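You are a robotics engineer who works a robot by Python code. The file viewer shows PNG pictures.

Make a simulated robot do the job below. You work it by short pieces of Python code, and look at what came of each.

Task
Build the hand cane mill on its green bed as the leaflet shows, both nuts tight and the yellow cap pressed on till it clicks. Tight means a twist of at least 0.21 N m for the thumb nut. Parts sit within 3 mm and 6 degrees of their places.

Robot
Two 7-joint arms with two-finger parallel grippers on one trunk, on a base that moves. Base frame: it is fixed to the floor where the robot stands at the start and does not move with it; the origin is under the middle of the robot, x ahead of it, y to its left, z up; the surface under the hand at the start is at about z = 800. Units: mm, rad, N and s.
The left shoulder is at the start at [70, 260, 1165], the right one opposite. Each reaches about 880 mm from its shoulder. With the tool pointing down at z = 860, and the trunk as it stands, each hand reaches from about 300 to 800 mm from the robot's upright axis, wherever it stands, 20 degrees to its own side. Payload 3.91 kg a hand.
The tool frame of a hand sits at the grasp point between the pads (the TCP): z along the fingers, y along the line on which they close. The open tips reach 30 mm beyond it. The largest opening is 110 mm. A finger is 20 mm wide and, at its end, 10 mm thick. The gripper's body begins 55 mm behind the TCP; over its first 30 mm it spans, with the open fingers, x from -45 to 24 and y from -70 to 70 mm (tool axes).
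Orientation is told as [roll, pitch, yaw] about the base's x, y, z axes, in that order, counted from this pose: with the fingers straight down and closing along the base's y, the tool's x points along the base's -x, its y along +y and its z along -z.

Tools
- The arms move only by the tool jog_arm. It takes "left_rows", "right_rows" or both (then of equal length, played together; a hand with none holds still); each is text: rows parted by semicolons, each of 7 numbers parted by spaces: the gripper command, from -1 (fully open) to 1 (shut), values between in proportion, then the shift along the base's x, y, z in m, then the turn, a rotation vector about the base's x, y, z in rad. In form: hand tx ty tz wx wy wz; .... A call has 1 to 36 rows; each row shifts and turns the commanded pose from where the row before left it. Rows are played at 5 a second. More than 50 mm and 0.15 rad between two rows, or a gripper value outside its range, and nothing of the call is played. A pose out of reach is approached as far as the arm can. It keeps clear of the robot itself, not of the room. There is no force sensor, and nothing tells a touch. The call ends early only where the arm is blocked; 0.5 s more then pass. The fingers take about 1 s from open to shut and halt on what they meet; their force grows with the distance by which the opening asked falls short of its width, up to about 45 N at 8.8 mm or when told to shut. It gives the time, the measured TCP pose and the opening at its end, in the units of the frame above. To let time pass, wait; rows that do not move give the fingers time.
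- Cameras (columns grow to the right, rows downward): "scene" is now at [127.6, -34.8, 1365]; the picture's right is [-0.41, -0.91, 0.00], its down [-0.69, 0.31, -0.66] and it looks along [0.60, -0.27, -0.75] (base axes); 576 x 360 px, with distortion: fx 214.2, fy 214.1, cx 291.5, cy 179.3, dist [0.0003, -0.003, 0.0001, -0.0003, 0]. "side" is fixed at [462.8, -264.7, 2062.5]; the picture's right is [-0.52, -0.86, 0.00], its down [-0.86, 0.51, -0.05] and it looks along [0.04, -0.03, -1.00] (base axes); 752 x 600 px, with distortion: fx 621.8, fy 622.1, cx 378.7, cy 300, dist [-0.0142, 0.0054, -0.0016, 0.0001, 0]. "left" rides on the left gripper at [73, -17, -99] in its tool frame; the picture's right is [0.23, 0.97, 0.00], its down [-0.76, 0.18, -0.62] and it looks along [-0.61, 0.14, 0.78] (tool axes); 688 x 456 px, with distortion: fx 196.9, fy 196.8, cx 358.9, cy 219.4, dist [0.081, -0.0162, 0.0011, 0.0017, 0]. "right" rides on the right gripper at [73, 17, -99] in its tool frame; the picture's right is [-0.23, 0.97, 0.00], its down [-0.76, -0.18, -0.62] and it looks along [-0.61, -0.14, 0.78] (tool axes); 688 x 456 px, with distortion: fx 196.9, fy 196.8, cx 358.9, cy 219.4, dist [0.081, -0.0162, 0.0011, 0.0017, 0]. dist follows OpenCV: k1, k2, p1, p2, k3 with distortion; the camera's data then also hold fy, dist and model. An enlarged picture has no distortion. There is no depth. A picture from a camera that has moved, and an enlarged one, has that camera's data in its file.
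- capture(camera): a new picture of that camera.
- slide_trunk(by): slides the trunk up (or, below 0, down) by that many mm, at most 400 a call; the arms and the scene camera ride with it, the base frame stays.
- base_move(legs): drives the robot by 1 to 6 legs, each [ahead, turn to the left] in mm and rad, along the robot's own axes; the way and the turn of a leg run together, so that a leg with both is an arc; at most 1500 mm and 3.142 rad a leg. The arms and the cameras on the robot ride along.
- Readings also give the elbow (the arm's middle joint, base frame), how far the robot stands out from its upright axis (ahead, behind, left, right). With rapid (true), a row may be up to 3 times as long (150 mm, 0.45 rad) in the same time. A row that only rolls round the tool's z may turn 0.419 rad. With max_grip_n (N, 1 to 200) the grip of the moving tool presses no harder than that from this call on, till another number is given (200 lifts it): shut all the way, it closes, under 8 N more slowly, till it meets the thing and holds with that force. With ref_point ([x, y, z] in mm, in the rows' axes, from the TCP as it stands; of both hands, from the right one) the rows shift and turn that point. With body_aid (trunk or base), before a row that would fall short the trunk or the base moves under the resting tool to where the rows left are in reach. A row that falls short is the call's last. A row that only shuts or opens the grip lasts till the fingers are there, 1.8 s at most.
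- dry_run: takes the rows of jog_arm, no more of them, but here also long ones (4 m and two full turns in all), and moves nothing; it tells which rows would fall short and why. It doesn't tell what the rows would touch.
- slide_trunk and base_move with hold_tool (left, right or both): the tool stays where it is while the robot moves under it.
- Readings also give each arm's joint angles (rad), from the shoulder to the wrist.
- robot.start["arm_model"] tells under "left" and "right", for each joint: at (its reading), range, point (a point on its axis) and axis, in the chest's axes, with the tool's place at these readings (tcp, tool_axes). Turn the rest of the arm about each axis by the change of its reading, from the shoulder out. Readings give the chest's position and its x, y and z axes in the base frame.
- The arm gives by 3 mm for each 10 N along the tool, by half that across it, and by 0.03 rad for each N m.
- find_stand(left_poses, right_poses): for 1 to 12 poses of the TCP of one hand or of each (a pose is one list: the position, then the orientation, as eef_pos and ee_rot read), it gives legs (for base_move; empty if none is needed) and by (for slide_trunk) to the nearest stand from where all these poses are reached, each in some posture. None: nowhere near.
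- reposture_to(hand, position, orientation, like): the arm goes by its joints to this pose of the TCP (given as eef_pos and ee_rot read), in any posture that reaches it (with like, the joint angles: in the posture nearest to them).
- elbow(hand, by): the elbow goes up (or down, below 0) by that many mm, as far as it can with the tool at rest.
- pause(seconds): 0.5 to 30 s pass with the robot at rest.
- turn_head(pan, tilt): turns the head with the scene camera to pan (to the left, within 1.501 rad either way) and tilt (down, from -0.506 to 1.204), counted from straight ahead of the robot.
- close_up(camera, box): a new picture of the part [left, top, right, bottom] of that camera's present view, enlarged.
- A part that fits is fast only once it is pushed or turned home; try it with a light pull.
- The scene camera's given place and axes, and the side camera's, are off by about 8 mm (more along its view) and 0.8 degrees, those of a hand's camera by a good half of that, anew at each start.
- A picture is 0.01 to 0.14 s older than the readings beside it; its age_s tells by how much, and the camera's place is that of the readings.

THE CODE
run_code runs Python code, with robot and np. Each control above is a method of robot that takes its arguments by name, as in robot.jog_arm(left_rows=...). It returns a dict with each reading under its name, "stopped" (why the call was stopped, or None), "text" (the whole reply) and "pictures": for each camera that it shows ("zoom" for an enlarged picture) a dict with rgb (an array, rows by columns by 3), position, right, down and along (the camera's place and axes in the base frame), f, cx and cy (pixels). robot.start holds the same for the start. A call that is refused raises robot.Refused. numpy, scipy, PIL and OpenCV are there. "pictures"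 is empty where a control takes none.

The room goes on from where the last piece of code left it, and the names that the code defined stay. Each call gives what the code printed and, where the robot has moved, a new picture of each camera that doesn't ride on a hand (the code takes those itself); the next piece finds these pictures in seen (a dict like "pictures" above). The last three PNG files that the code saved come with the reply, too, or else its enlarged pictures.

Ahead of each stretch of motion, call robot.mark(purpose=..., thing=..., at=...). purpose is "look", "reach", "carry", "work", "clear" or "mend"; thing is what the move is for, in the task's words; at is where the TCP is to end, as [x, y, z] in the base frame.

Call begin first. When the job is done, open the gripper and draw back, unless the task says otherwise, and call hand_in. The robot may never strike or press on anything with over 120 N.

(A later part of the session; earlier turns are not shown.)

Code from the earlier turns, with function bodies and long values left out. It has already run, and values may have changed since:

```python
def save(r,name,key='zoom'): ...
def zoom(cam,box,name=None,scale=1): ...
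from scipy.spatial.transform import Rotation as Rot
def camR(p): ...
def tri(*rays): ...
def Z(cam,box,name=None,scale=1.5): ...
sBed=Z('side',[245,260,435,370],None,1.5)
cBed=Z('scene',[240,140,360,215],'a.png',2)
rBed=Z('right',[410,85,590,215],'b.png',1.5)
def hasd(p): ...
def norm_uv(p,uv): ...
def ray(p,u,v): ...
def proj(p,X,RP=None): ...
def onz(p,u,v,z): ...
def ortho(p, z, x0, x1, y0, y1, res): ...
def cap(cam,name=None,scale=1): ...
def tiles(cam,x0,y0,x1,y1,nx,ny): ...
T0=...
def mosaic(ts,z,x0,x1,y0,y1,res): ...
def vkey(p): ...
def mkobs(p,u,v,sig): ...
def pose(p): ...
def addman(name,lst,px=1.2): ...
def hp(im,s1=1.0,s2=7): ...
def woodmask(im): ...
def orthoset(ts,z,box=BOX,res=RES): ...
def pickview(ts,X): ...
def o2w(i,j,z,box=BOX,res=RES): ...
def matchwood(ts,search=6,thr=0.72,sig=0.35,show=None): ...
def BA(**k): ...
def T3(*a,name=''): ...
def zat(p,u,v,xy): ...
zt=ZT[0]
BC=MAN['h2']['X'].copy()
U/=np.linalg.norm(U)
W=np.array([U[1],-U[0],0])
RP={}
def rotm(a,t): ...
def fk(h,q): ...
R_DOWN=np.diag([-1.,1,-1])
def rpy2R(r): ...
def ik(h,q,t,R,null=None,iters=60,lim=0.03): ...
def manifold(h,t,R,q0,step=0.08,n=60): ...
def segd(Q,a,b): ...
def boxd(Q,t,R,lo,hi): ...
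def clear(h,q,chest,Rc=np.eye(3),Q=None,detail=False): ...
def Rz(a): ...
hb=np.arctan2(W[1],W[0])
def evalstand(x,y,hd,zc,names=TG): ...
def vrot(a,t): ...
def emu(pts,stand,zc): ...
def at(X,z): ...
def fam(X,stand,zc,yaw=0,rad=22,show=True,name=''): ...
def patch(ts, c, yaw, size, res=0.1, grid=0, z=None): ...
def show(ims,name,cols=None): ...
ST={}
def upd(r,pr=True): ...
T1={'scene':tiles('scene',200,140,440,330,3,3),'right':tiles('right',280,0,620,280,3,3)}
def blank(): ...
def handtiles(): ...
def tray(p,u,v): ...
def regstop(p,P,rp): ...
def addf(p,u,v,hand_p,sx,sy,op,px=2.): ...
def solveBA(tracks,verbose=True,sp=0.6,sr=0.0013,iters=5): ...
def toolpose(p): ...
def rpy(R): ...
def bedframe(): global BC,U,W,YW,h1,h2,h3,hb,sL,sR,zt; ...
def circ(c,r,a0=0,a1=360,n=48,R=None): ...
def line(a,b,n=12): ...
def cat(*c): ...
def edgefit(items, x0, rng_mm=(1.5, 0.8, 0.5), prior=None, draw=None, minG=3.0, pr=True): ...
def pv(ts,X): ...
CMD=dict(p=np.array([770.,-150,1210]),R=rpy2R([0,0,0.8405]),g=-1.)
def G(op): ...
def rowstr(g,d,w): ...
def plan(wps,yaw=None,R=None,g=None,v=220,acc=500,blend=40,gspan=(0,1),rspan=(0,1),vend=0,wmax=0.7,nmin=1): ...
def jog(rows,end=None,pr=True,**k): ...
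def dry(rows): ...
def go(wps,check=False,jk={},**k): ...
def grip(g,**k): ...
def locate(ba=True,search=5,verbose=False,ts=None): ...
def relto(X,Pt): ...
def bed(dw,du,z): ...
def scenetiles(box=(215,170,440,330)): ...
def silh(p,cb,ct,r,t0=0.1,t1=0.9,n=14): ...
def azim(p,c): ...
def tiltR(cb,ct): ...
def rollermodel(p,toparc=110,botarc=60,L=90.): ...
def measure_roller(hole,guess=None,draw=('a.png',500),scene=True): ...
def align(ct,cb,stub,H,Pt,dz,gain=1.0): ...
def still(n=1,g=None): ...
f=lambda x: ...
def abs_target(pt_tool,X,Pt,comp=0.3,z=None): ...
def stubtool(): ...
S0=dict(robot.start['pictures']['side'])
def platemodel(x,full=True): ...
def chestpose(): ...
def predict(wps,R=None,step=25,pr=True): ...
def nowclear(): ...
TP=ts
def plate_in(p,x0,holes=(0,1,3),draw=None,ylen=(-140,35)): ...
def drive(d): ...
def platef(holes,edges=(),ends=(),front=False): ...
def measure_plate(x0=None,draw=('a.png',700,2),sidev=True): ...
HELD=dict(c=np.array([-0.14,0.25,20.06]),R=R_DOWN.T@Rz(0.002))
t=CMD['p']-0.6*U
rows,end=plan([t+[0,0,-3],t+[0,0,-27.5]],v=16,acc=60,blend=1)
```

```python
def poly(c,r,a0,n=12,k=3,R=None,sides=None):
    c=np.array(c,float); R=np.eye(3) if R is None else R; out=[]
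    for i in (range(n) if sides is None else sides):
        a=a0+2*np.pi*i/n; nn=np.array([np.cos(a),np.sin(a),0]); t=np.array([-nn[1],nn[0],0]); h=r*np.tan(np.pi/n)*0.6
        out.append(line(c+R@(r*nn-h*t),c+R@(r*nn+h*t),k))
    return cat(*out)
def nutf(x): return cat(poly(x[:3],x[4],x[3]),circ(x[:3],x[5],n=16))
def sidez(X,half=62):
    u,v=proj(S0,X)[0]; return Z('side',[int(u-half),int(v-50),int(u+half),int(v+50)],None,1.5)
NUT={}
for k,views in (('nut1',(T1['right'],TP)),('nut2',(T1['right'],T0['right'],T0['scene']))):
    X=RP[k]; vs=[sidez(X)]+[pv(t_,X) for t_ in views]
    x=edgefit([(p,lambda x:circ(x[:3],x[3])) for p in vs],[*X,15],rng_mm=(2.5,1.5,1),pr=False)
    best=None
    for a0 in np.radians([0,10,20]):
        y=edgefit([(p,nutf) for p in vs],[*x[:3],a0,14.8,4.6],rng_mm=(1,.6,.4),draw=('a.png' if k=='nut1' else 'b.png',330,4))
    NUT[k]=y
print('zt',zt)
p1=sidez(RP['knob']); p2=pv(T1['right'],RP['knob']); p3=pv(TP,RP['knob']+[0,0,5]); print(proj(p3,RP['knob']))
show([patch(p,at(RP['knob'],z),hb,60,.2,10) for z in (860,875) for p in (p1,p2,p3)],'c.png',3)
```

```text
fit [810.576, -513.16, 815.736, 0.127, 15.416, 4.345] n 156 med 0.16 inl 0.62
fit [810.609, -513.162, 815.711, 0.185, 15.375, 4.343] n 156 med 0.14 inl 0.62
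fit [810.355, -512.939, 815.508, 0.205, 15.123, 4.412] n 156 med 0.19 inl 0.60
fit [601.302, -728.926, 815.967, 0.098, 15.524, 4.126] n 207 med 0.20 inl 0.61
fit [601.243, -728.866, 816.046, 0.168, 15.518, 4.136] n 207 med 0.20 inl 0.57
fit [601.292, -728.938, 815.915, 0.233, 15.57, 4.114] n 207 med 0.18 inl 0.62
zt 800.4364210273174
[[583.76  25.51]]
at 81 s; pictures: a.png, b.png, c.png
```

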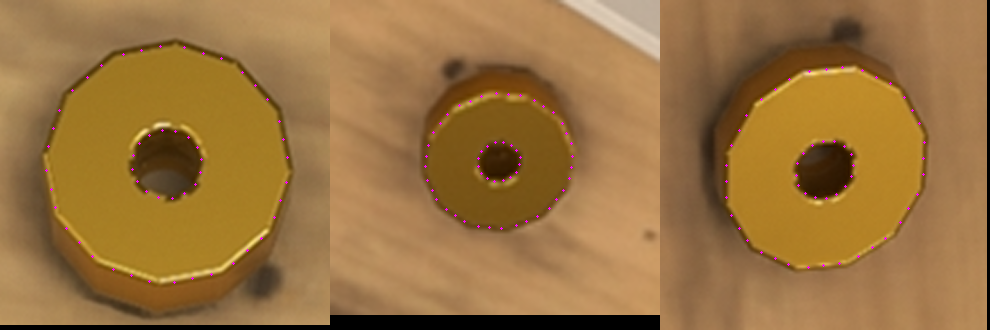

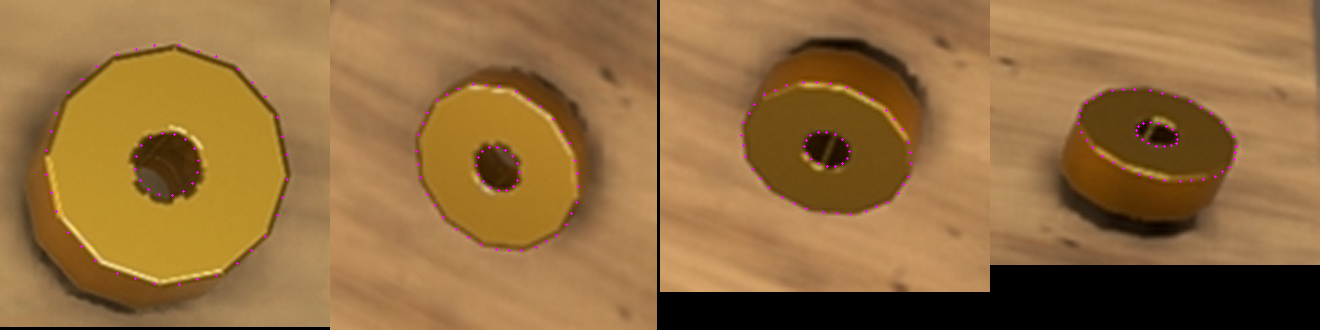

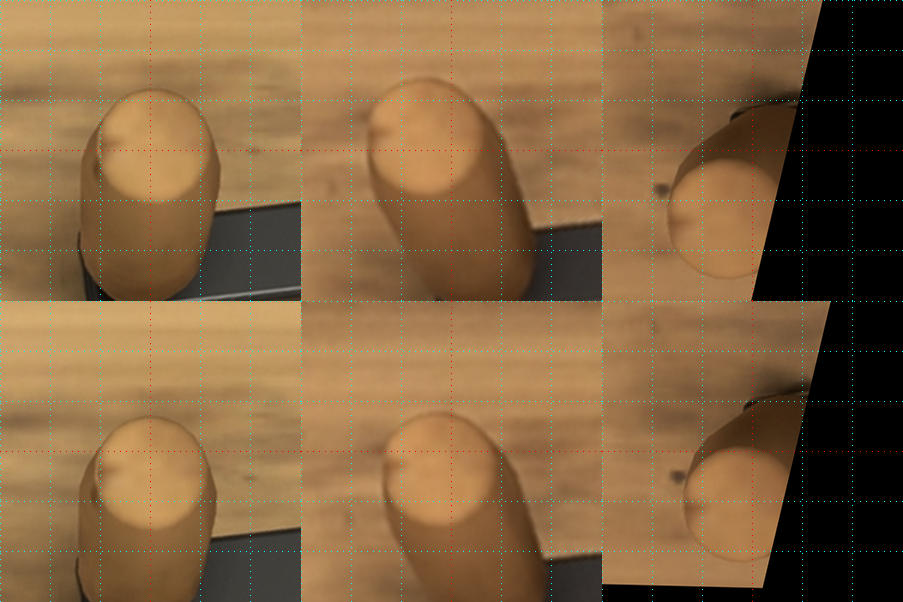

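```python
KNOB=onz(S0,438,136,887)
N1=np.array([810.6,-513.15,815.9]); N2=np.array([601.27,-728.9,816.0])
robot.mark(purpose='clear',thing='green top plate',at=[*np.round(BC[:2],1),1030])
grip(G(62),pr=False)
robot.mark(purpose='reach',thing='first thumb nut',at=[810.6,-513.2,833])
DRV=200; yN=0.19+7*np.pi/6
rows1,end=plan([CMD['p']+[0,0,70]],v=150,acc=300); n1=len(rows1)
rows,end=plan([CMD['p']+[0,0,125],[N1[0]-DRV,N1[1],1125]],R=rpy2R([0,0,yN]),yaw=yN,v=200,acc=300,blend=50,rspan=(.17,1),g=G(52),gspan=(.3,.9),wmax=0.74)
print(len(rows)); t=dry(rows); assert 'every row' in t
jog(rows,end)
drive(DRV); nowclear()
predict([at(N1,1000),at(N1,900),at(N1,833)])
ts,Rt,Pt=locate(); cap('right','a.png',1.5);
```

```text
["right joints allow a turn about the tool's z of: [0.873, -5.236]"]
33
dry: every row is in reach
t 89.4 pos [611.7, -511.2, 1122.5] rot [-0.001, 0.001, -2.432] open 52.2 q [2.035, 1.089, -2.26, 1.693, -1.274, 0.175, -1.723] base [137.3, 0.3, 0.002] chest [137.2, -0.2, 1380.4] stopped None
["right joints allow a turn about the tool's z of: [4.712, -1.222]"]
   cmd [ 610.6  -513.15 1125.  ] read-cmd [ 1.1   1.95 -2.5 ] rot err mrad [ 1.41 -0.1  -4.01]
t 91.2 pos [805.5, -513.4, 1125.0] rot [0.001, 0.003, -2.432] open 52.2 q [2.033, 1.087, -2.26, 1.689, -1.274, 0.176, -1.726] base [333.1, 2.4, -0.003] chest [331.5, 0.6, 1380.3] stopped None
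base moved [195.8    2.1   -0.01] chest [194.3   0.8  -0.1] tcp [193.8  -2.2   2.5]
clear {'upper': 313, 'fore': 293, 'j5': 278, 'j6': 227, 'flange': 145, 'body': 121, 'cam': 184, 'fing': 54}
  to [ 810.6  -513.15 1000.  ] q [ 1.72  1.02 -2.29  1.56 -0.98  0.09 -1.75] True least clearance 45 body
  to [ 810.6  -513.15  900.  ] q [ 1.46  0.92 -2.3   1.36 -0.76  0.08 -1.78] True least clearance 45 body
  to [ 810.6  -513.15  833.  ] q [ 1.28  0.82 -2.29  1.17 -0.63  0.13 -1.79] True least clearance 40 j5
right matches 12 median off [ 1.62  2.18 -0.07]
tool by camera [ 805.07 -514.93 1125.01] rpy mrad [    2.58     3.99 -2433.23] | minus cmd [-1.33  0.42  0.01] [ 0.65 -4.71 -5.24]
at 91 s; pictures: scene, side, a.png
```

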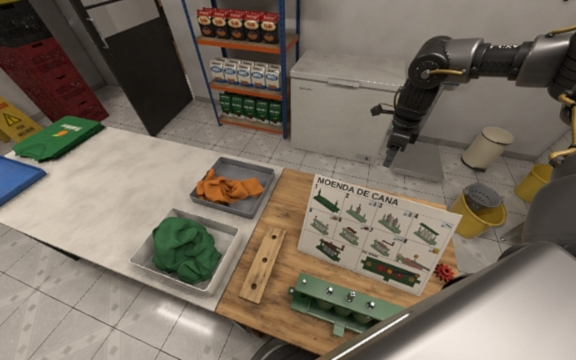

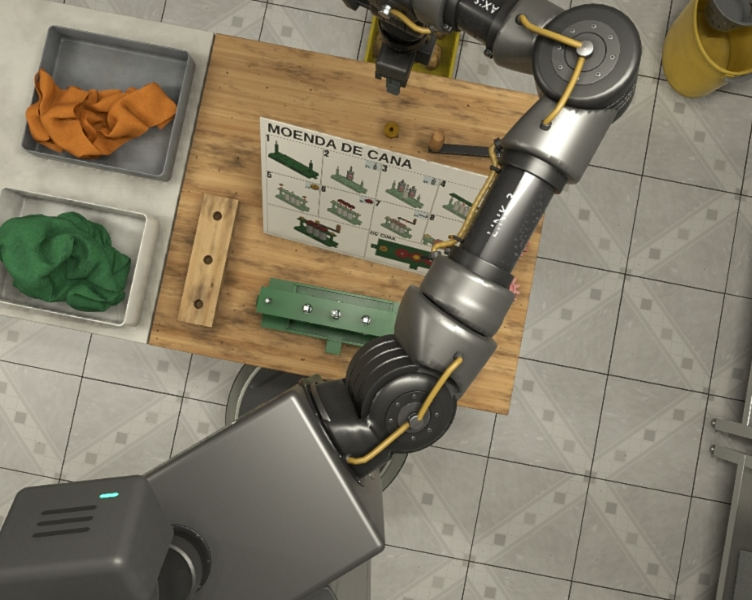

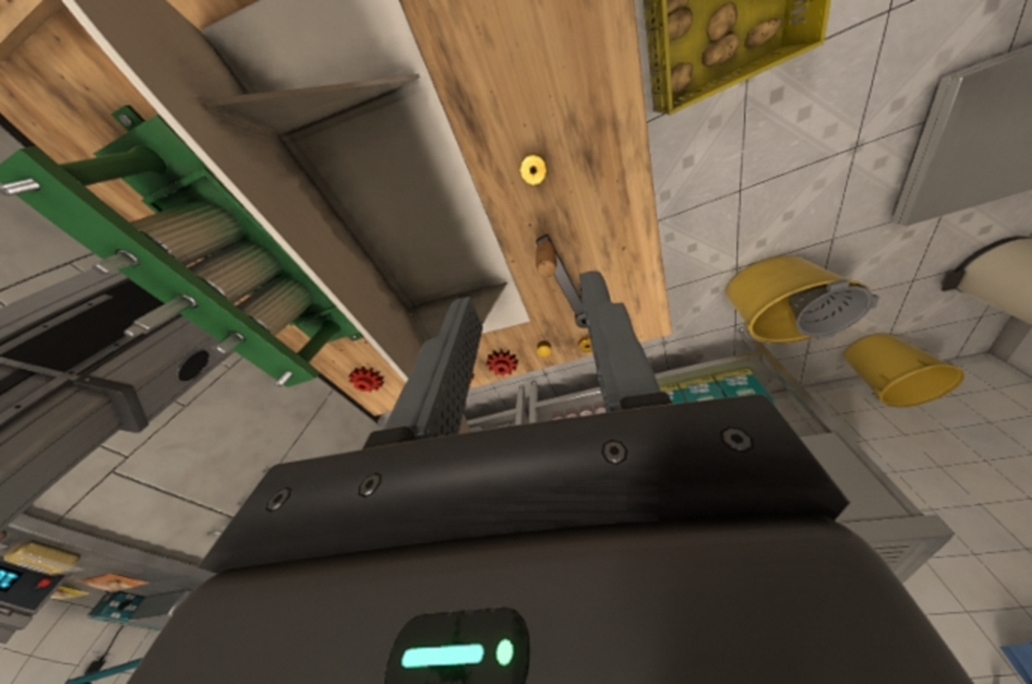

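```python
rows,end=plan([at(N1+12*W,1020),at(N1,868)],v=200,acc=280,blend=60)
t=dry(rows); assert 'every row' in t
jog(rows+still(1),end); nowclear(); predict([at(N1,833)])
ts,Rt,Pt=locate()
hz=Z('right',[290,110,430,230],'a.png',1.5); Z('scene',[300,110,460,230],'b.png',1.5)
xn=edgefit([(hz,lambda x:cat(poly([x[0],x[1],815.9],x[3],x[2]),circ([x[0],x[1],815.9],x[4],n=16)))],[*N1[:2],0.19,15.2,4.4],draw=('c.png',500))
print('nut in tool',Rt.T@(at(xn,815.9)-Pt))
```

```text
dry: every row is in reach
t 93.9 pos [812.3, -510.9, 865.3] rot [-0.001, 0.001, -2.432] open 52.2 q [1.319, 0.906, -2.164, 1.283, -0.766, 0.052, -1.833] base [333.2, 2.4, -0.003] chest [335.9, 0.8, 1378.3] stopped None
["right joints allow a turn about the tool's z of: [5.236, -1.222]"]
   cmd [ 810.6  -513.15  868.  ] read-cmd [ 1.7   2.25 -2.7 ] rot err mrad [ 1.41 -0.1  -4.01]
clear {'upper': 170, 'fore': 84, 'j5': 60, 'j6': 65, 'flange': 71, 'body': 82, 'cam': 119, 'fing': 112}
  to [ 810.6  -513.15  833.  ] q [ 1.24  0.86 -2.17  1.18 -0.7   0.08 -1.85] True least clearance 44 j5
right matches 3 median off [-1.09  0.31 -0.01]
tool by camera [ 812.05 -511.24  865.9 ] rpy mrad [    0.41     2.19 -2431.68] | minus cmd [ 1.45  1.91 -2.1 ] [ 1.12 -1.93 -3.69]
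fit [811.714, -511.924, 0.182, 14.771, 4.874] n 52 med 0.02 inl 0.88
nut in tool [-0.8   0.28 50.  ]
at 94 s; pictures: scene, side, a.png, b.png, c.png
```

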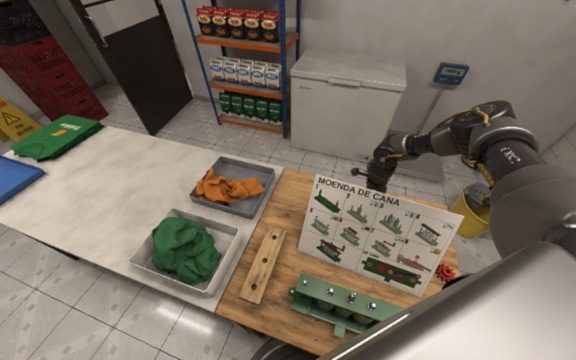

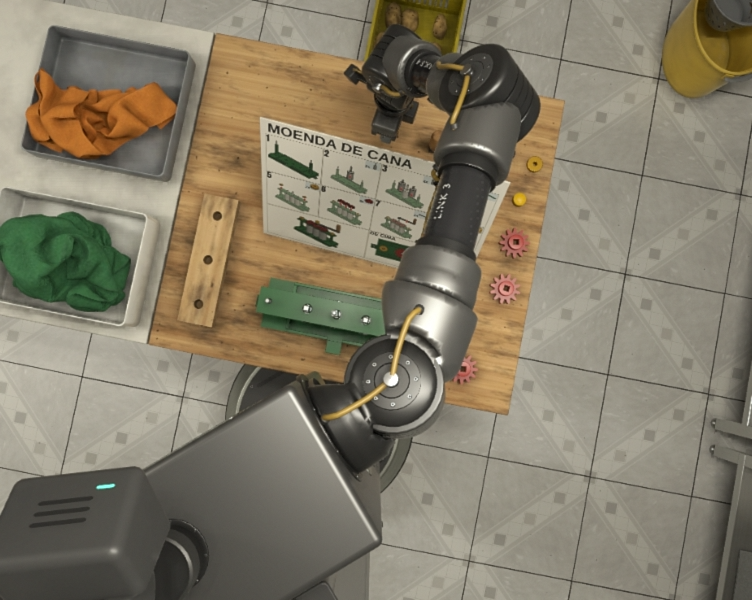

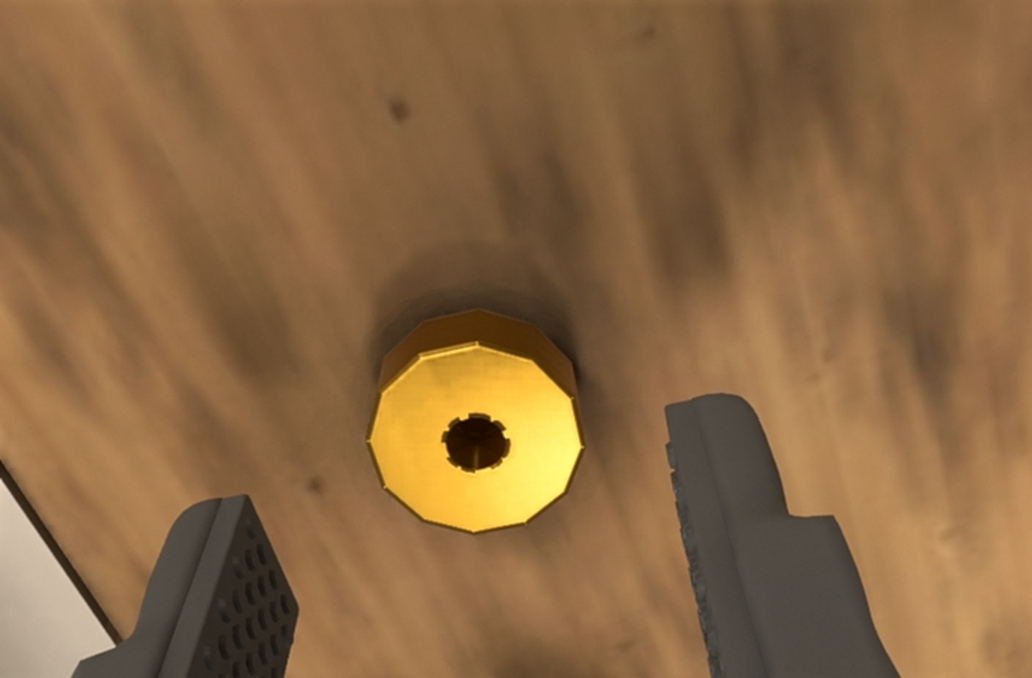

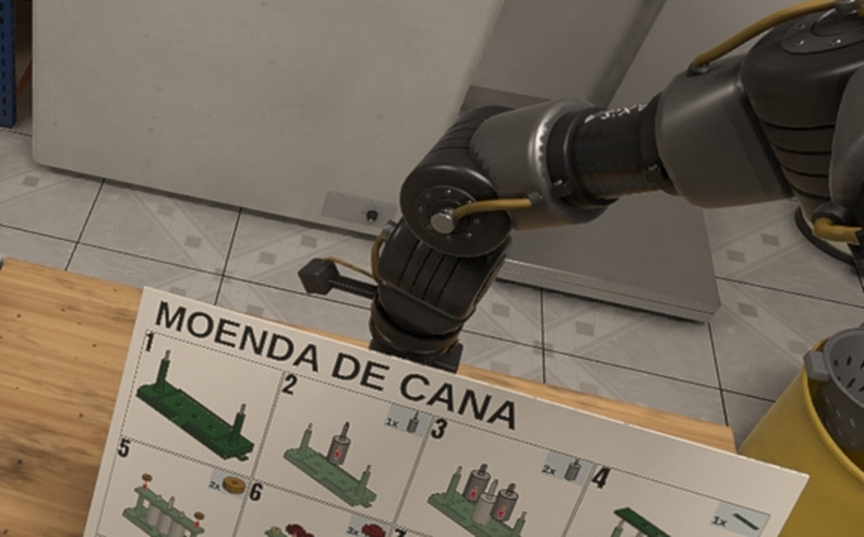

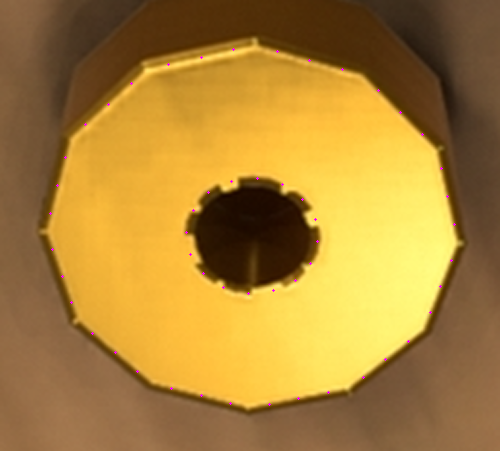

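```python
def nutmodel(p,H=None,hidden=()):
    # x: cx,cy,ztop,angle,(apothem top),(height)
    def f(x):
        c=np.array(x[:3]); a=np.radians(azim(p,c)); ang=x[3]+np.arange(12)*np.pi/6
        near=[i for i in range(12) if np.cos(f.a0+i*np.pi/6-a)>0.55]; far=[i for i in range(12) if np.cos(f.a0+i*np.pi/6-a)<0.1 and i not in hidden]
        return cat(poly(c-[0,0,0.7],15.45,x[3],sides=far,k=4),poly(c-[0,0,x[4]-0.7],15.45,x[3],sides=near,k=5))
    return f
fn=nutmodel(hz); fn.a0=0.185
y=edgefit([(hz,fn)],[811.5,-512,815.5,0.185,15],rng_mm=(1,.5,.3),draw=('a.png',600))
ps=sidez(N2); pS=pv(T0['scene'],N2); pR=pv(T0['right'],N2); its=[]
for p in (ps,pS,pR,pv(T1['right'],N2)):
    f_=nutmodel(p); f_.a0=0.185; its.append((p,f_))
y2=edgefit(its,[*N2,0.185,15],rng_mm=(1,.6,.4),draw=('b.png',330,4))
```

```text
fit [808.582, -513.34, 810.489, 0.181, 14.323] n 44 med 0.03 inl 1.00
fit [602.143, -728.234, 815.782, 0.178, 16.536] n 176 med 0.09 inl 0.84
at 94 s; pictures: a.png, b.png
```

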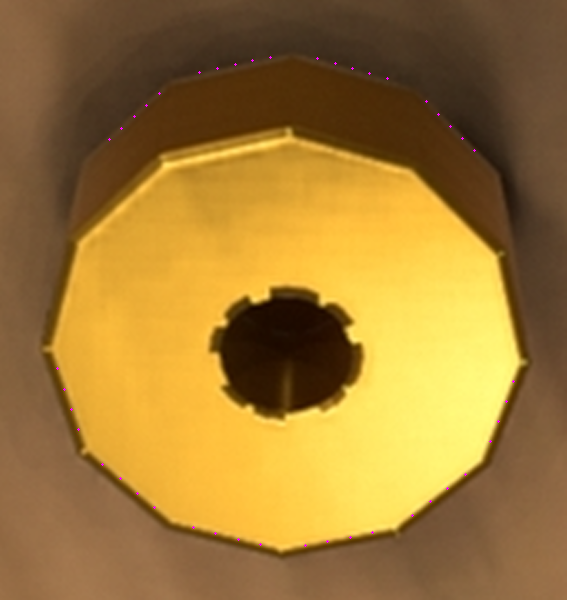

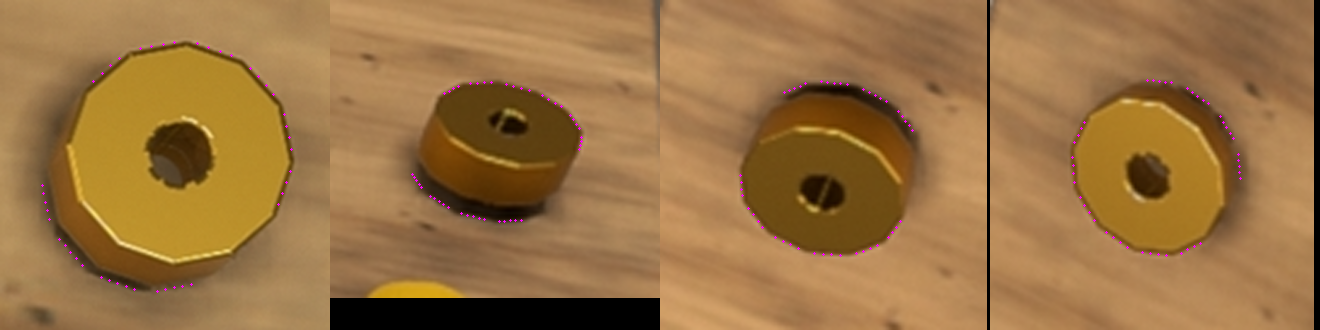

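```python
rows,end=plan([[810.1,-513.9,850],[810.1,-513.9,835.2]],v=45,acc=120,g=G(42),blend=5); jog(rows+still(1,end['g']),end); nowclear()
ts,Rt,Pt=locate()
hz2=Z('right',[290,140,430,260],'a.png',1.5)
def nuttop(x): return poly(x[:3],x[4],x[3],k=4)
y=edgefit([(hz,nuttop),(hz2,nuttop),(sidez(N1) if False else pv(TP,N1),nuttop)],[811.2,-512.5,815.5,0.185,14.8],rng_mm=(1,.5,.3),draw=('b.png',400))
xn=edgefit([(hz2,lambda x:poly([x[0],x[1],y[2]],x[3],x[2],k=4))],[*y[:2],0.185,14.8],rng_mm=(1,.5,.3))
print('nut in tool',Rt.T@(at(xn,y[2])-Pt))
```

```text
t 95.9 pos [812.9, -513.9, 832.9] rot [-0.003, -0.001, -2.433] open 42.0 q [1.234, 0.85, -2.161, 1.164, -0.707, 0.091, -1.854] base [333.2, 2.4, -0.003] chest [335.8, 0.9, 1378.3] stopped None
["right joints allow a turn about the tool's z of: [6.283, -1.222]"]
   cmd [ 810.1 -513.9  835.2] read-cmd [ 2.8  0.  -2.3] rot err mrad [ 1.62  2.72 -5.01]
clear {'upper': 144, 'fore': 69, 'j5': 44, 'j6': 75, 'flange': 80, 'body': 100, 'cam': 138, 'fing': 131}
right matches 2 median off [-0.54  0.26 -0.01]
tool by camera [ 812.34 -513.96  832.86] rpy mrad [   -3.27     0.44 -2433.48] | minus cmd [ 2.24 -0.06 -2.34] [ 2.77  1.8  -5.48]
fit [810.899, -512.272, 814.743, 0.179, 14.908] n 143 med 0.12 inl 0.92
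fit [810.451, -512.364, 0.182, 14.764] n 48 med 0.04 inl 1.00
nut in tool [-0.4  -2.39 18.13]
at 96 s; pictures: scene, side, a.png, b.png
```

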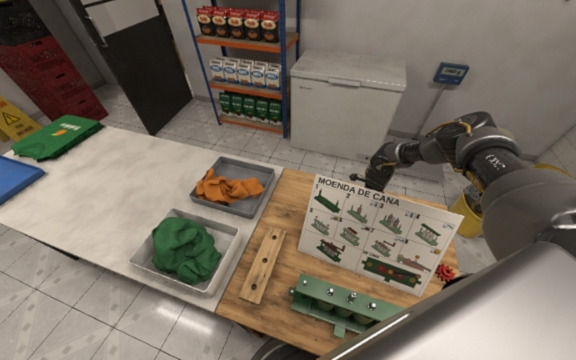

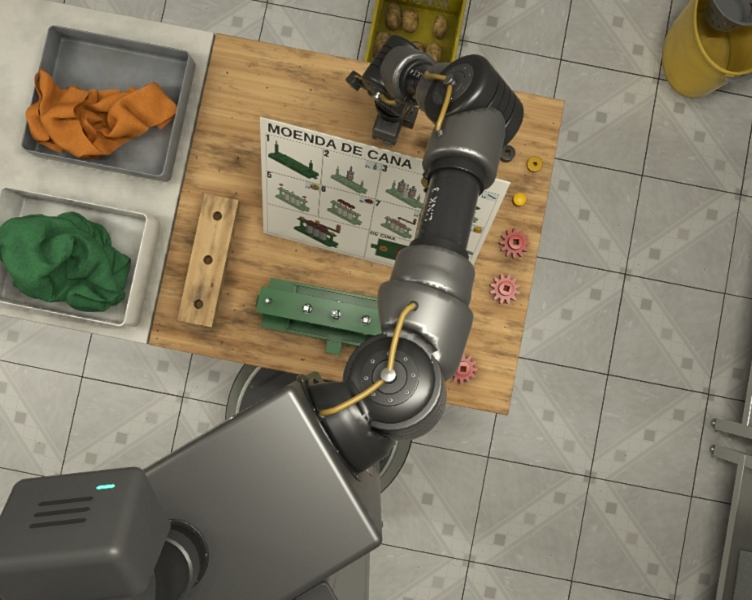

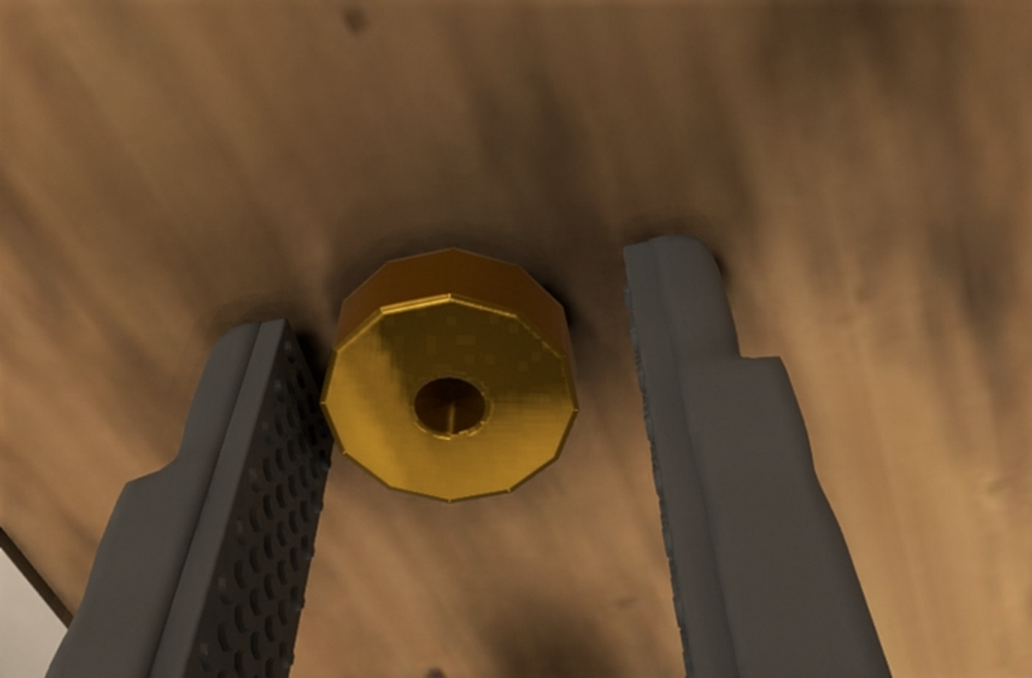

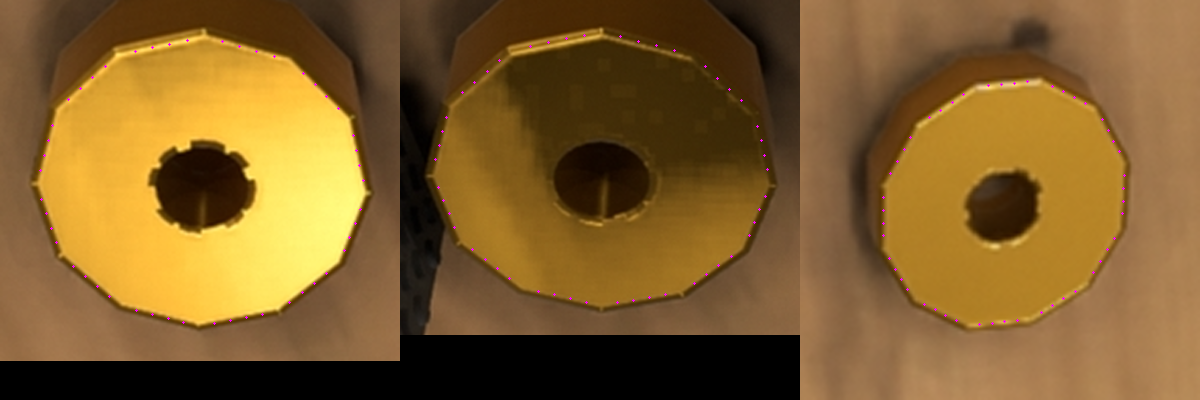

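```python
grip(1.0,max_grip_n=20)
robot.mark(purpose='carry',thing='first thumb nut',at=[*np.round(sL[:2],1),978])
rows,end=plan([CMD['p']+[0,0,60],at(N1+12*W,1020),at(N1,1128)],v=200,acc=280,blend=[30,50])
t=dry(rows); assert 'every row' in t
jog(rows,end); assert 27<ST['right_opening']<33
drive(-101)
rows,end=plan([at(sL+60*W-45*U,1110),at(sL,1030),at(sL,990)],R=rpy2R([0,0,5.88]),yaw=5.88,v=160,acc=250,blend=[60,25],rspan=(0,.85),wmax=0.74)
print(len(rows)); predict([at(sL+60*W-45*U,1110),at(sL,1030),at(sL,990)],R=rpy2R([0,0,5.0])); t=dry(rows); assert 'every row' in t
jog(rows+still(1),end)
ts,Rt,Pt=locate(); cap('right','a.png',1.5); Z('scene',[245,215,345,285],'b.png',2);
```

```text
t 97.1 pos [813.6, -513.2, 833.1] rot [-0.003, -0.001, -2.432] open 29.7 q [1.236, 0.852, -2.161, 1.168, -0.707, 0.089, -1.854] base [333.2, 2.4, -0.003] chest [335.7, 0.9, 1378.3] stopped None
["right joints allow a turn about the tool's z of: [6.283, -1.222]"]
   cmd [ 810.1 -513.9  835.2] read-cmd [ 3.5  0.7 -2.1] rot err mrad [ 1.62  2.72 -4.01]
dry: every row is in reach
t 99.8 pos [812.0, -513.9, 1126.8] rot [-0.003, -0.001, -2.434] open 29.7 q [1.967, 1.1, -2.135, 1.667, -1.351, 0.157, -1.745] base [333.1, 2.3, -0.003] chest [335.1, 0.1, 1379.0] stopped None
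["right joints allow a turn about the tool's z of: [4.712, -1.222]"]
   cmd [ 810.6  -513.15 1128.  ] read-cmd [ 1.4  -0.75 -1.2 ] rot err mrad [ 1.62  2.71 -6.01]
t 101.6 pos [711.1, -512.7, 1127.7] rot [0.0, 0.001, -2.43] open 29.7 q [1.967, 1.101, -2.133, 1.67, -1.347, 0.154, -1.744] base [235.1, 0.9, 0.007] chest [232.7, -0.3, 1379.7] stopped None
base moved [-98.    -1.4    0.01] chest [-102.4   -0.4    0.7] tcp [-100.9    1.2    0.9]
20
  to [ 633.5  -209.44 1110.  ] q [ 1.86  0.53 -2.02  2.3  -1.19 -0.   -1.72] True least clearance 26 fing
  to [ 618.57 -135.95 1030.  ] q [ 1.65  0.29 -2.05  2.17 -1.15 -0.18 -1.6 ] True least clearance 164 fing
  to [ 618.57 -135.95  990.  ] q [ 1.56  0.28 -2.09  2.1  -1.11 -0.26 -1.66] True least clearance 157 fing
dry: every row is in reach
t 105.8 pos [616.1, -137.0, 988.6] rot [0.005, 0.004, -0.405] open 29.7 q [1.557, 0.288, -2.086, 2.11, -1.115, -0.269, -2.543] base [235.3, 0.9, 0.007] chest [233.2, -0.3, 1379.0] stopped None
["right joints allow a turn about the tool's z of: [5.585, -0.524]"]
   cmd [ 618.57 -135.95  990.  ] read-cmd [-2.47 -1.05 -1.4 ] rot err mrad [ 6.17  1.71 -1.82]
right matches 26 median off [ 0.07 -0.52 -0.01]
tool by camera [ 616.11 -137.54  988.46] rpy mrad [   4.79    3.24 -405.06] | minus cmd [-2.46 -1.59 -1.54] [ 5.68  1.1  -1.88]
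at 106 s; pictures: scene, side, a.png, b.png
```

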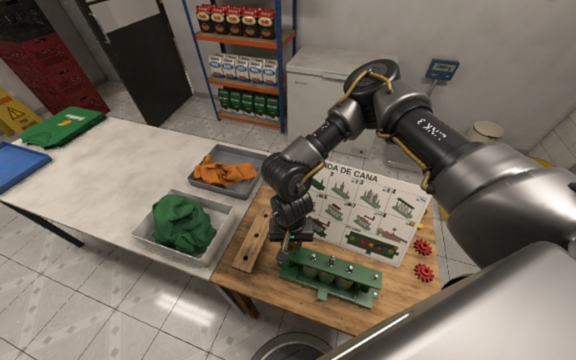

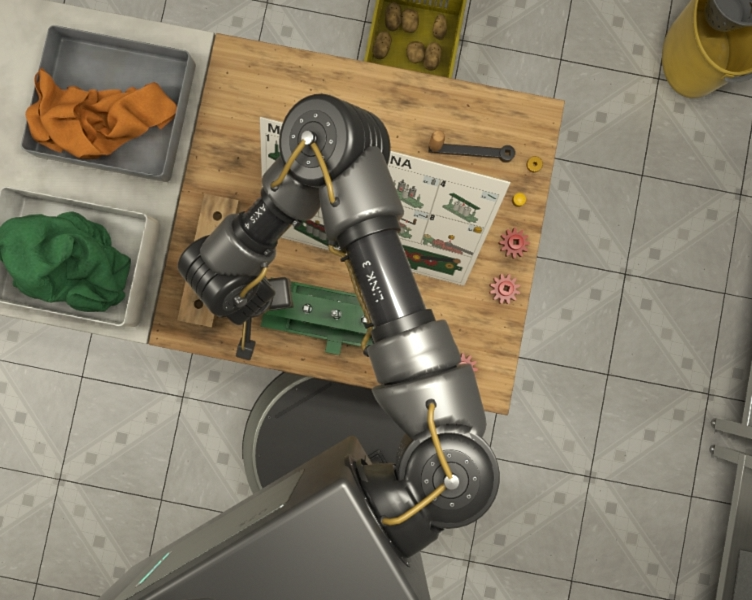

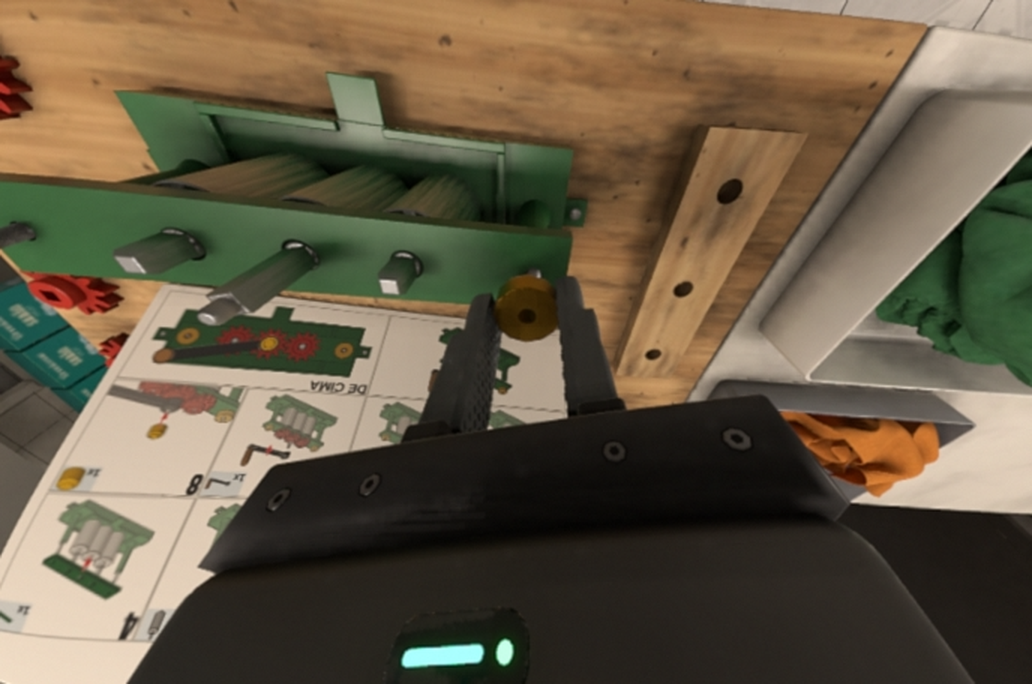

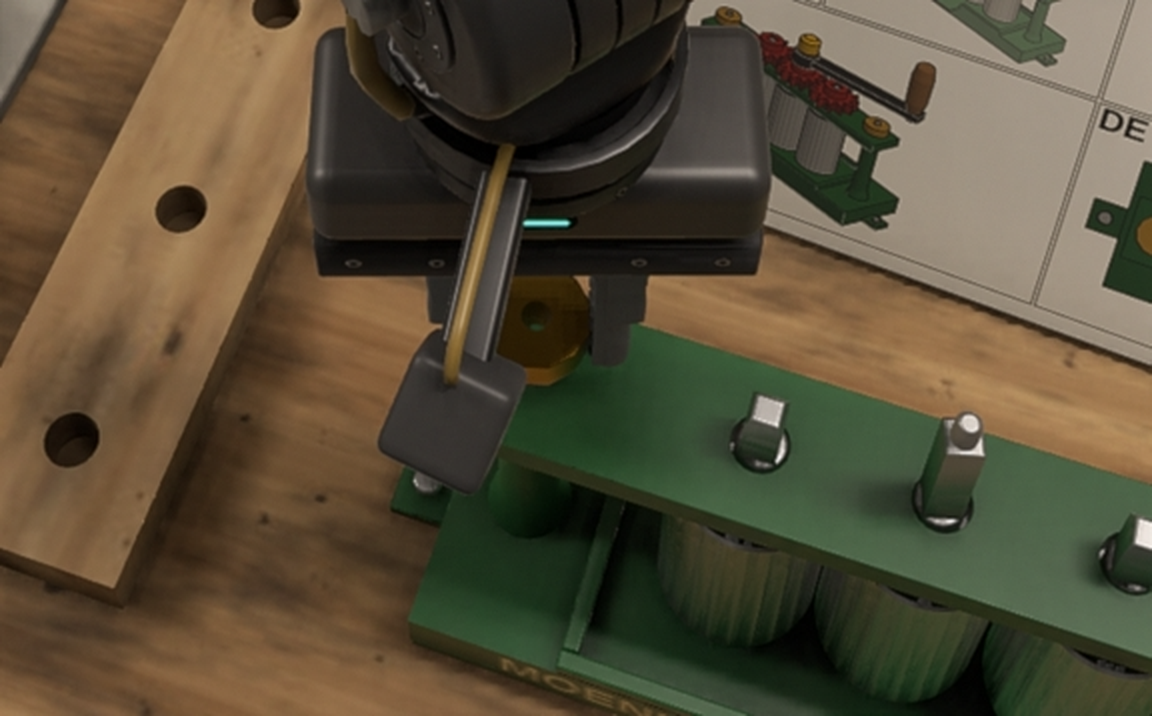

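```python
def nut_in_hand(hz,Rt,Pt,draw=('a.png',600),free_z=False):
    def f(x):
        R=Rt@R_DOWN.T; c=Pt+Rt@np.array([x[0],x[1],x[3]])
        return cat(poly(c,14.77,x[2],k=4,R=R,sides=[0,1,2,4,5,6,7,8,10,11]),circ(c,x[4],n=16,R=R))
    x=edgefit([(hz,f)],[*HELD['n'][:2],HELD.get('a',0.),HELD['n'][2],4.3],rng_mm=(1.2,.6,.3),prior=[9,9,9,9 if free_z else .05,9],draw=draw,minG=1.)
    HELD['n']=x[[0,1,3]]; HELD['a']=x[2]; return x
def studfit():
    global sL,sR
    out=[]
    for s in (sL,sR):
        x=edgefit([(p,lambda x:circ(x[:3],x[3],n=24)) for p in (sBed,rBed,cBed)],[*s,3.3],rng_mm=(.8,.5,.3),pr=False); out.append(x)
    print('stud tops',out, [((o[:3]-BC)@W,(o[:3]-BC)@U) for o in out])
studfit()
HELD=dict(n=np.array([-0.4,0.1,18.13]))
hz=Z('right',[295,155,410,235],'b.png',1.5); Rt,Pt=toolpose(hz)
x=nut_in_hand(hz,Rt,Pt)
SL=bed(-0.1,125,948); SR=bed(-0.1,-125,948)
nb=Pt+Rt@(HELD['n']+[0,0,14]); print('nut bottom - stud',nb-SL)
xs=edgefit([(hz,lambda x:cat(silh(hz,np.r_[x,927.5],np.r_[x,948],4,0.05,0.3,6)))],SL[:2],rng_mm=(1,.5),prior=[.3,.3],draw=('c.png',400)); print(xs-SL[:2])
```

```text
stud tops [array([ 618.79, -135.87,  947.09,    2.98]), array([ 452.54, -322.74,  947.33,    2.99])] [(np.float64(-0.0737547139673559), np.float64(125.1326796967971)), (np.float64(-0.10629401262118672), np.float64(-124.98519753582562))]
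fit [3.641, 1.143, -0.039, 13.21, 4.173] n 61 med 0.02 inl 0.87
nut bottom - stud [-5.5   1.06 13.26]
fit [618.663, -135.979] n 5 med 0.01 inl 1.00
[-0.02 -0.03]
at 106 s; pictures: b.png, a.png, c.png
```

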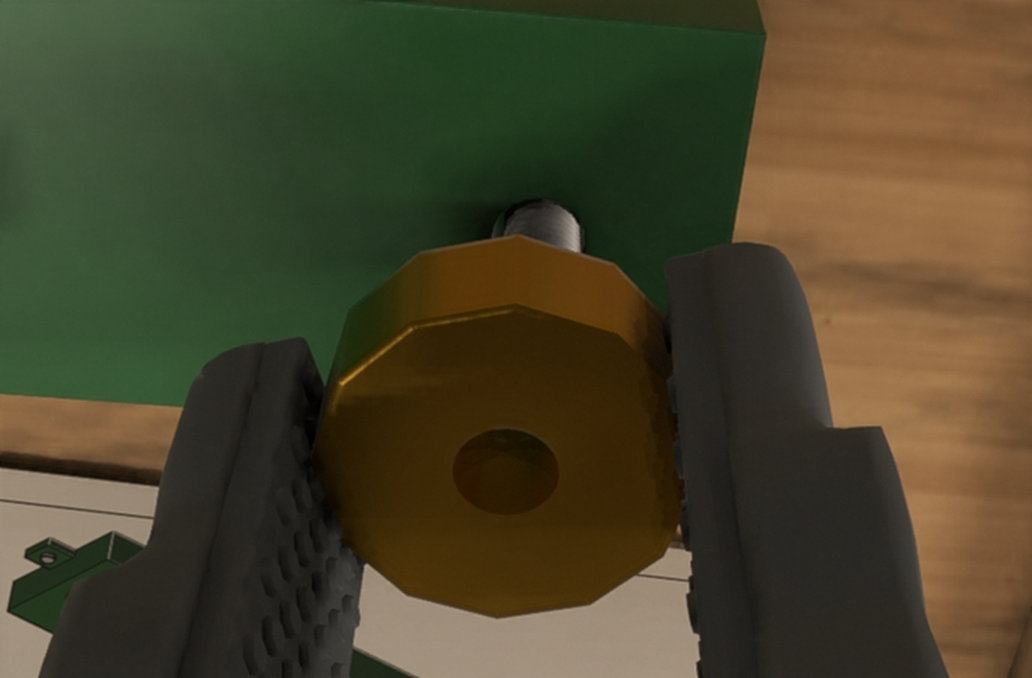

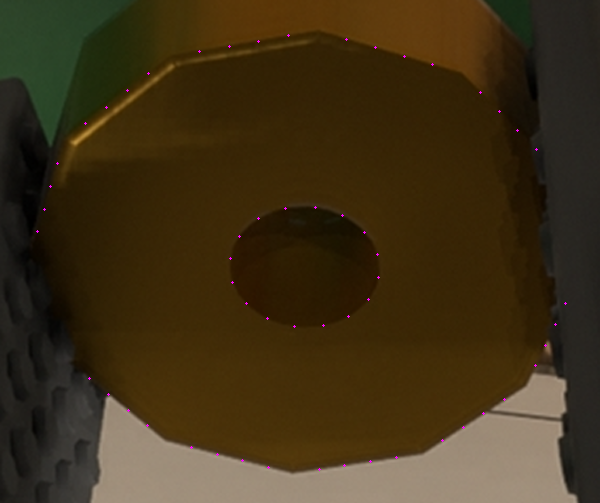

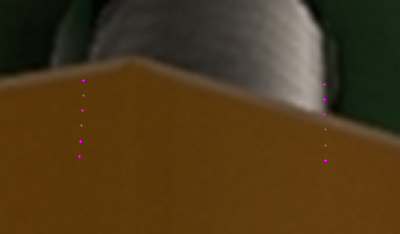

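```python
def nut_in_hand(hz,Rt,Pt,draw=('a.png',500),z=None):
    z=HELD['n'][2] if z is None else z
    def f(x):
        R=Rt@R_DOWN.T; c=Pt+Rt@np.array([x[0],x[1],z])
        return cat(poly(c-[0,0,.3],x[3],x[2],k=4,R=R,sides=[0,1,5,6,7,11]),circ(c,x[4],n=24,R=R))
    x=edgefit([(hz,f)],[*HELD['n'][:2],0.,15.3,4.36],rng_mm=(1.2,.6,.3),draw=draw,minG=1.)
    HELD['n']=np.array([x[0],x[1],z]); return x
HELD=dict(n=np.array([0.18,0.11,18.13])); nut_in_hand(hz,Rt,Pt)
SL=bed(-0.08,125.1,947.2); SR=bed(-0.1,-125,947.3)
def nutstate(S,name='b.png'):
    ts,Rt,Pt=locate(); hz=Z('right',[295,155,410,235],name,1.); Rt,Pt=toolpose(hz)
    nb=Pt+Rt@(HELD['n']+[0,0,14]); print('nut bottom - stud top',nb-S,'above plate %.1f'%(nb[2]-927.5)); return hz,Rt,Pt,nb
t=abs_target(HELD['n']+[0,0,14],SL,Pt,comp=0.55,z=CMD['p'][2]-6.5); print(t-CMD['p'])
rows,end=plan([t],v=10,acc=60); jog(rows+still(1),end)
hz,Rt,Pt,nb=nutstate(SL)
```

```text
fit [0.064, 0.11, -0.041, 15.486, 4.372] n 48 med 0.06 inl 0.92
[ 1.57  0.8  -6.5 ]
t 107.3 pos [619.9, -137.1, 982.2] rot [0.005, 0.004, -0.405] open 29.7 q [1.545, 0.286, -2.089, 2.089, -1.11, -0.274, -2.562] base [235.3, 0.9, 0.007] chest [233.2, -0.1, 1379.0] stopped None
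["right joints allow a turn about the tool's z of: [5.585, -0.349]"]
   cmd [ 620.13 -135.14  983.5 ] read-cmd [-0.23 -1.96 -1.3 ] rot err mrad [ 6.17  1.71 -1.82]
right matches 22 median off [ 0.22  0.41 -0.  ]
tool by camera [ 619.12 -136.89  982.68] rpy mrad [   4.75    3.71 -404.5 ] | minus cmd [-1.02 -1.75 -0.82] [ 5.83  1.55 -1.33]
nut bottom - stud top [ 0.29 -0.69  3.35] above plate 23.1
at 107 s; pictures: scene, side, a.png, b.png
```

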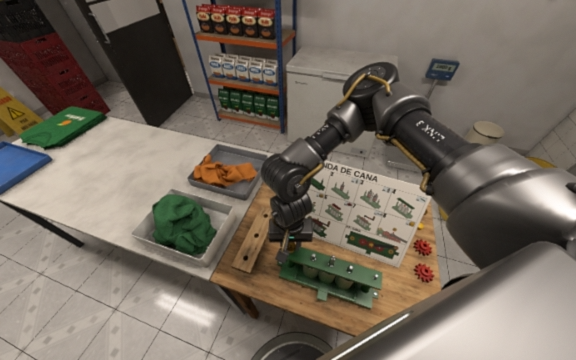

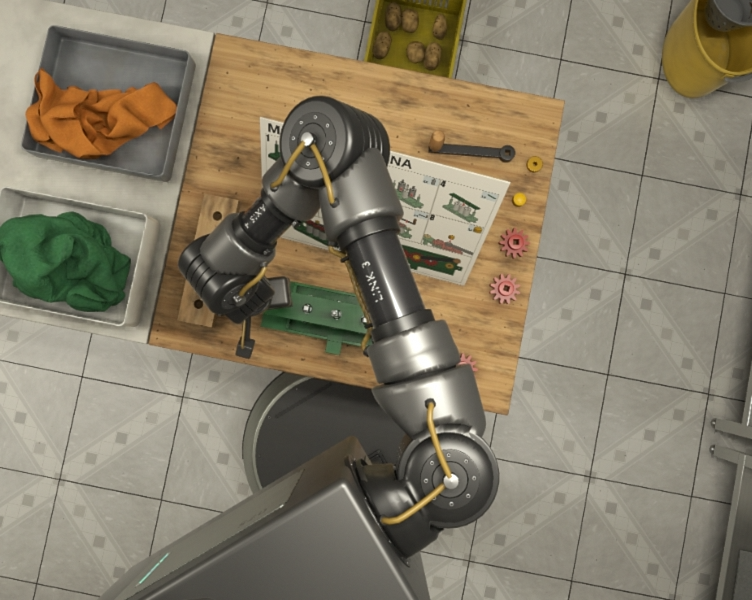

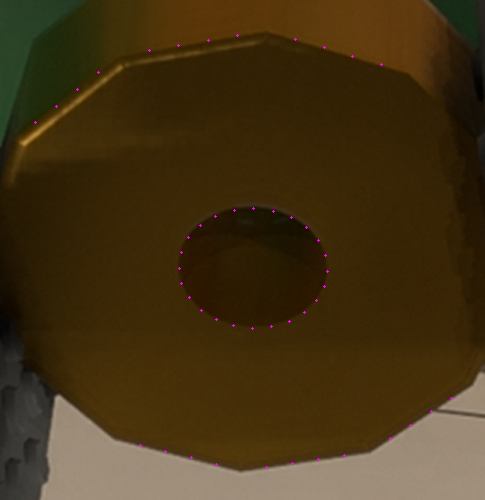

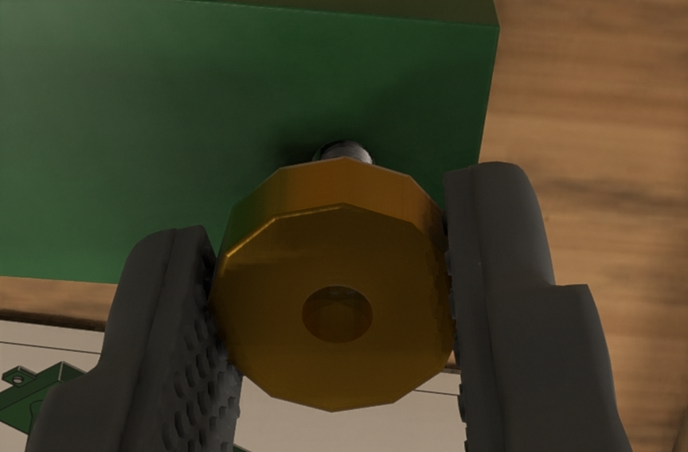

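```python
R0_=Rot.from_rotvec([-0.004,-0.002,0]).as_matrix()@CMD['R']
rows,end=plan([CMD['p']+[-0.1,0.65,-8.5]],R=R0_,v=9,acc=60); jog(rows+still(1),end)
hz,Rt,Pt,nb=nutstate(SL); nut_in_hand(hz,Rt,Pt,draw=None);
```

```text
t 108.9 pos [618.8, -134.1, 973.3] rot [-0.002, -0.003, -0.404] open 29.0 q [1.525, 0.272, -2.096, 2.068, -1.11, -0.29, -2.564] base [235.3, 0.9, 0.007] chest [232.9, -0.4, 1379.0] stopped None
["right joints allow a turn about the tool's z of: [5.585, -0.349]"]
   cmd [ 620.03 -134.49  975.  ] read-cmd [-1.23  0.39 -1.7 ] rot err mrad [ 0.98  0.02 -0.82]
right matches 24 median off [ 1.35  0.41 -0.  ]
tool by camera [ 618.4  -135.36  973.56] rpy mrad [  -1.41   -1.88 -404.17] | minus cmd [-1.64 -0.86 -1.44] [ 1.96  0.82 -0.99]
nut bottom - stud top [-0.35  0.59 -5.77] above plate 13.9
fit [-0.708, 0.03, -0.109, 15.632, 4.387] n 47 med 0.06 inl 0.91
at 109 s; pictures: scene, side, b.png
```

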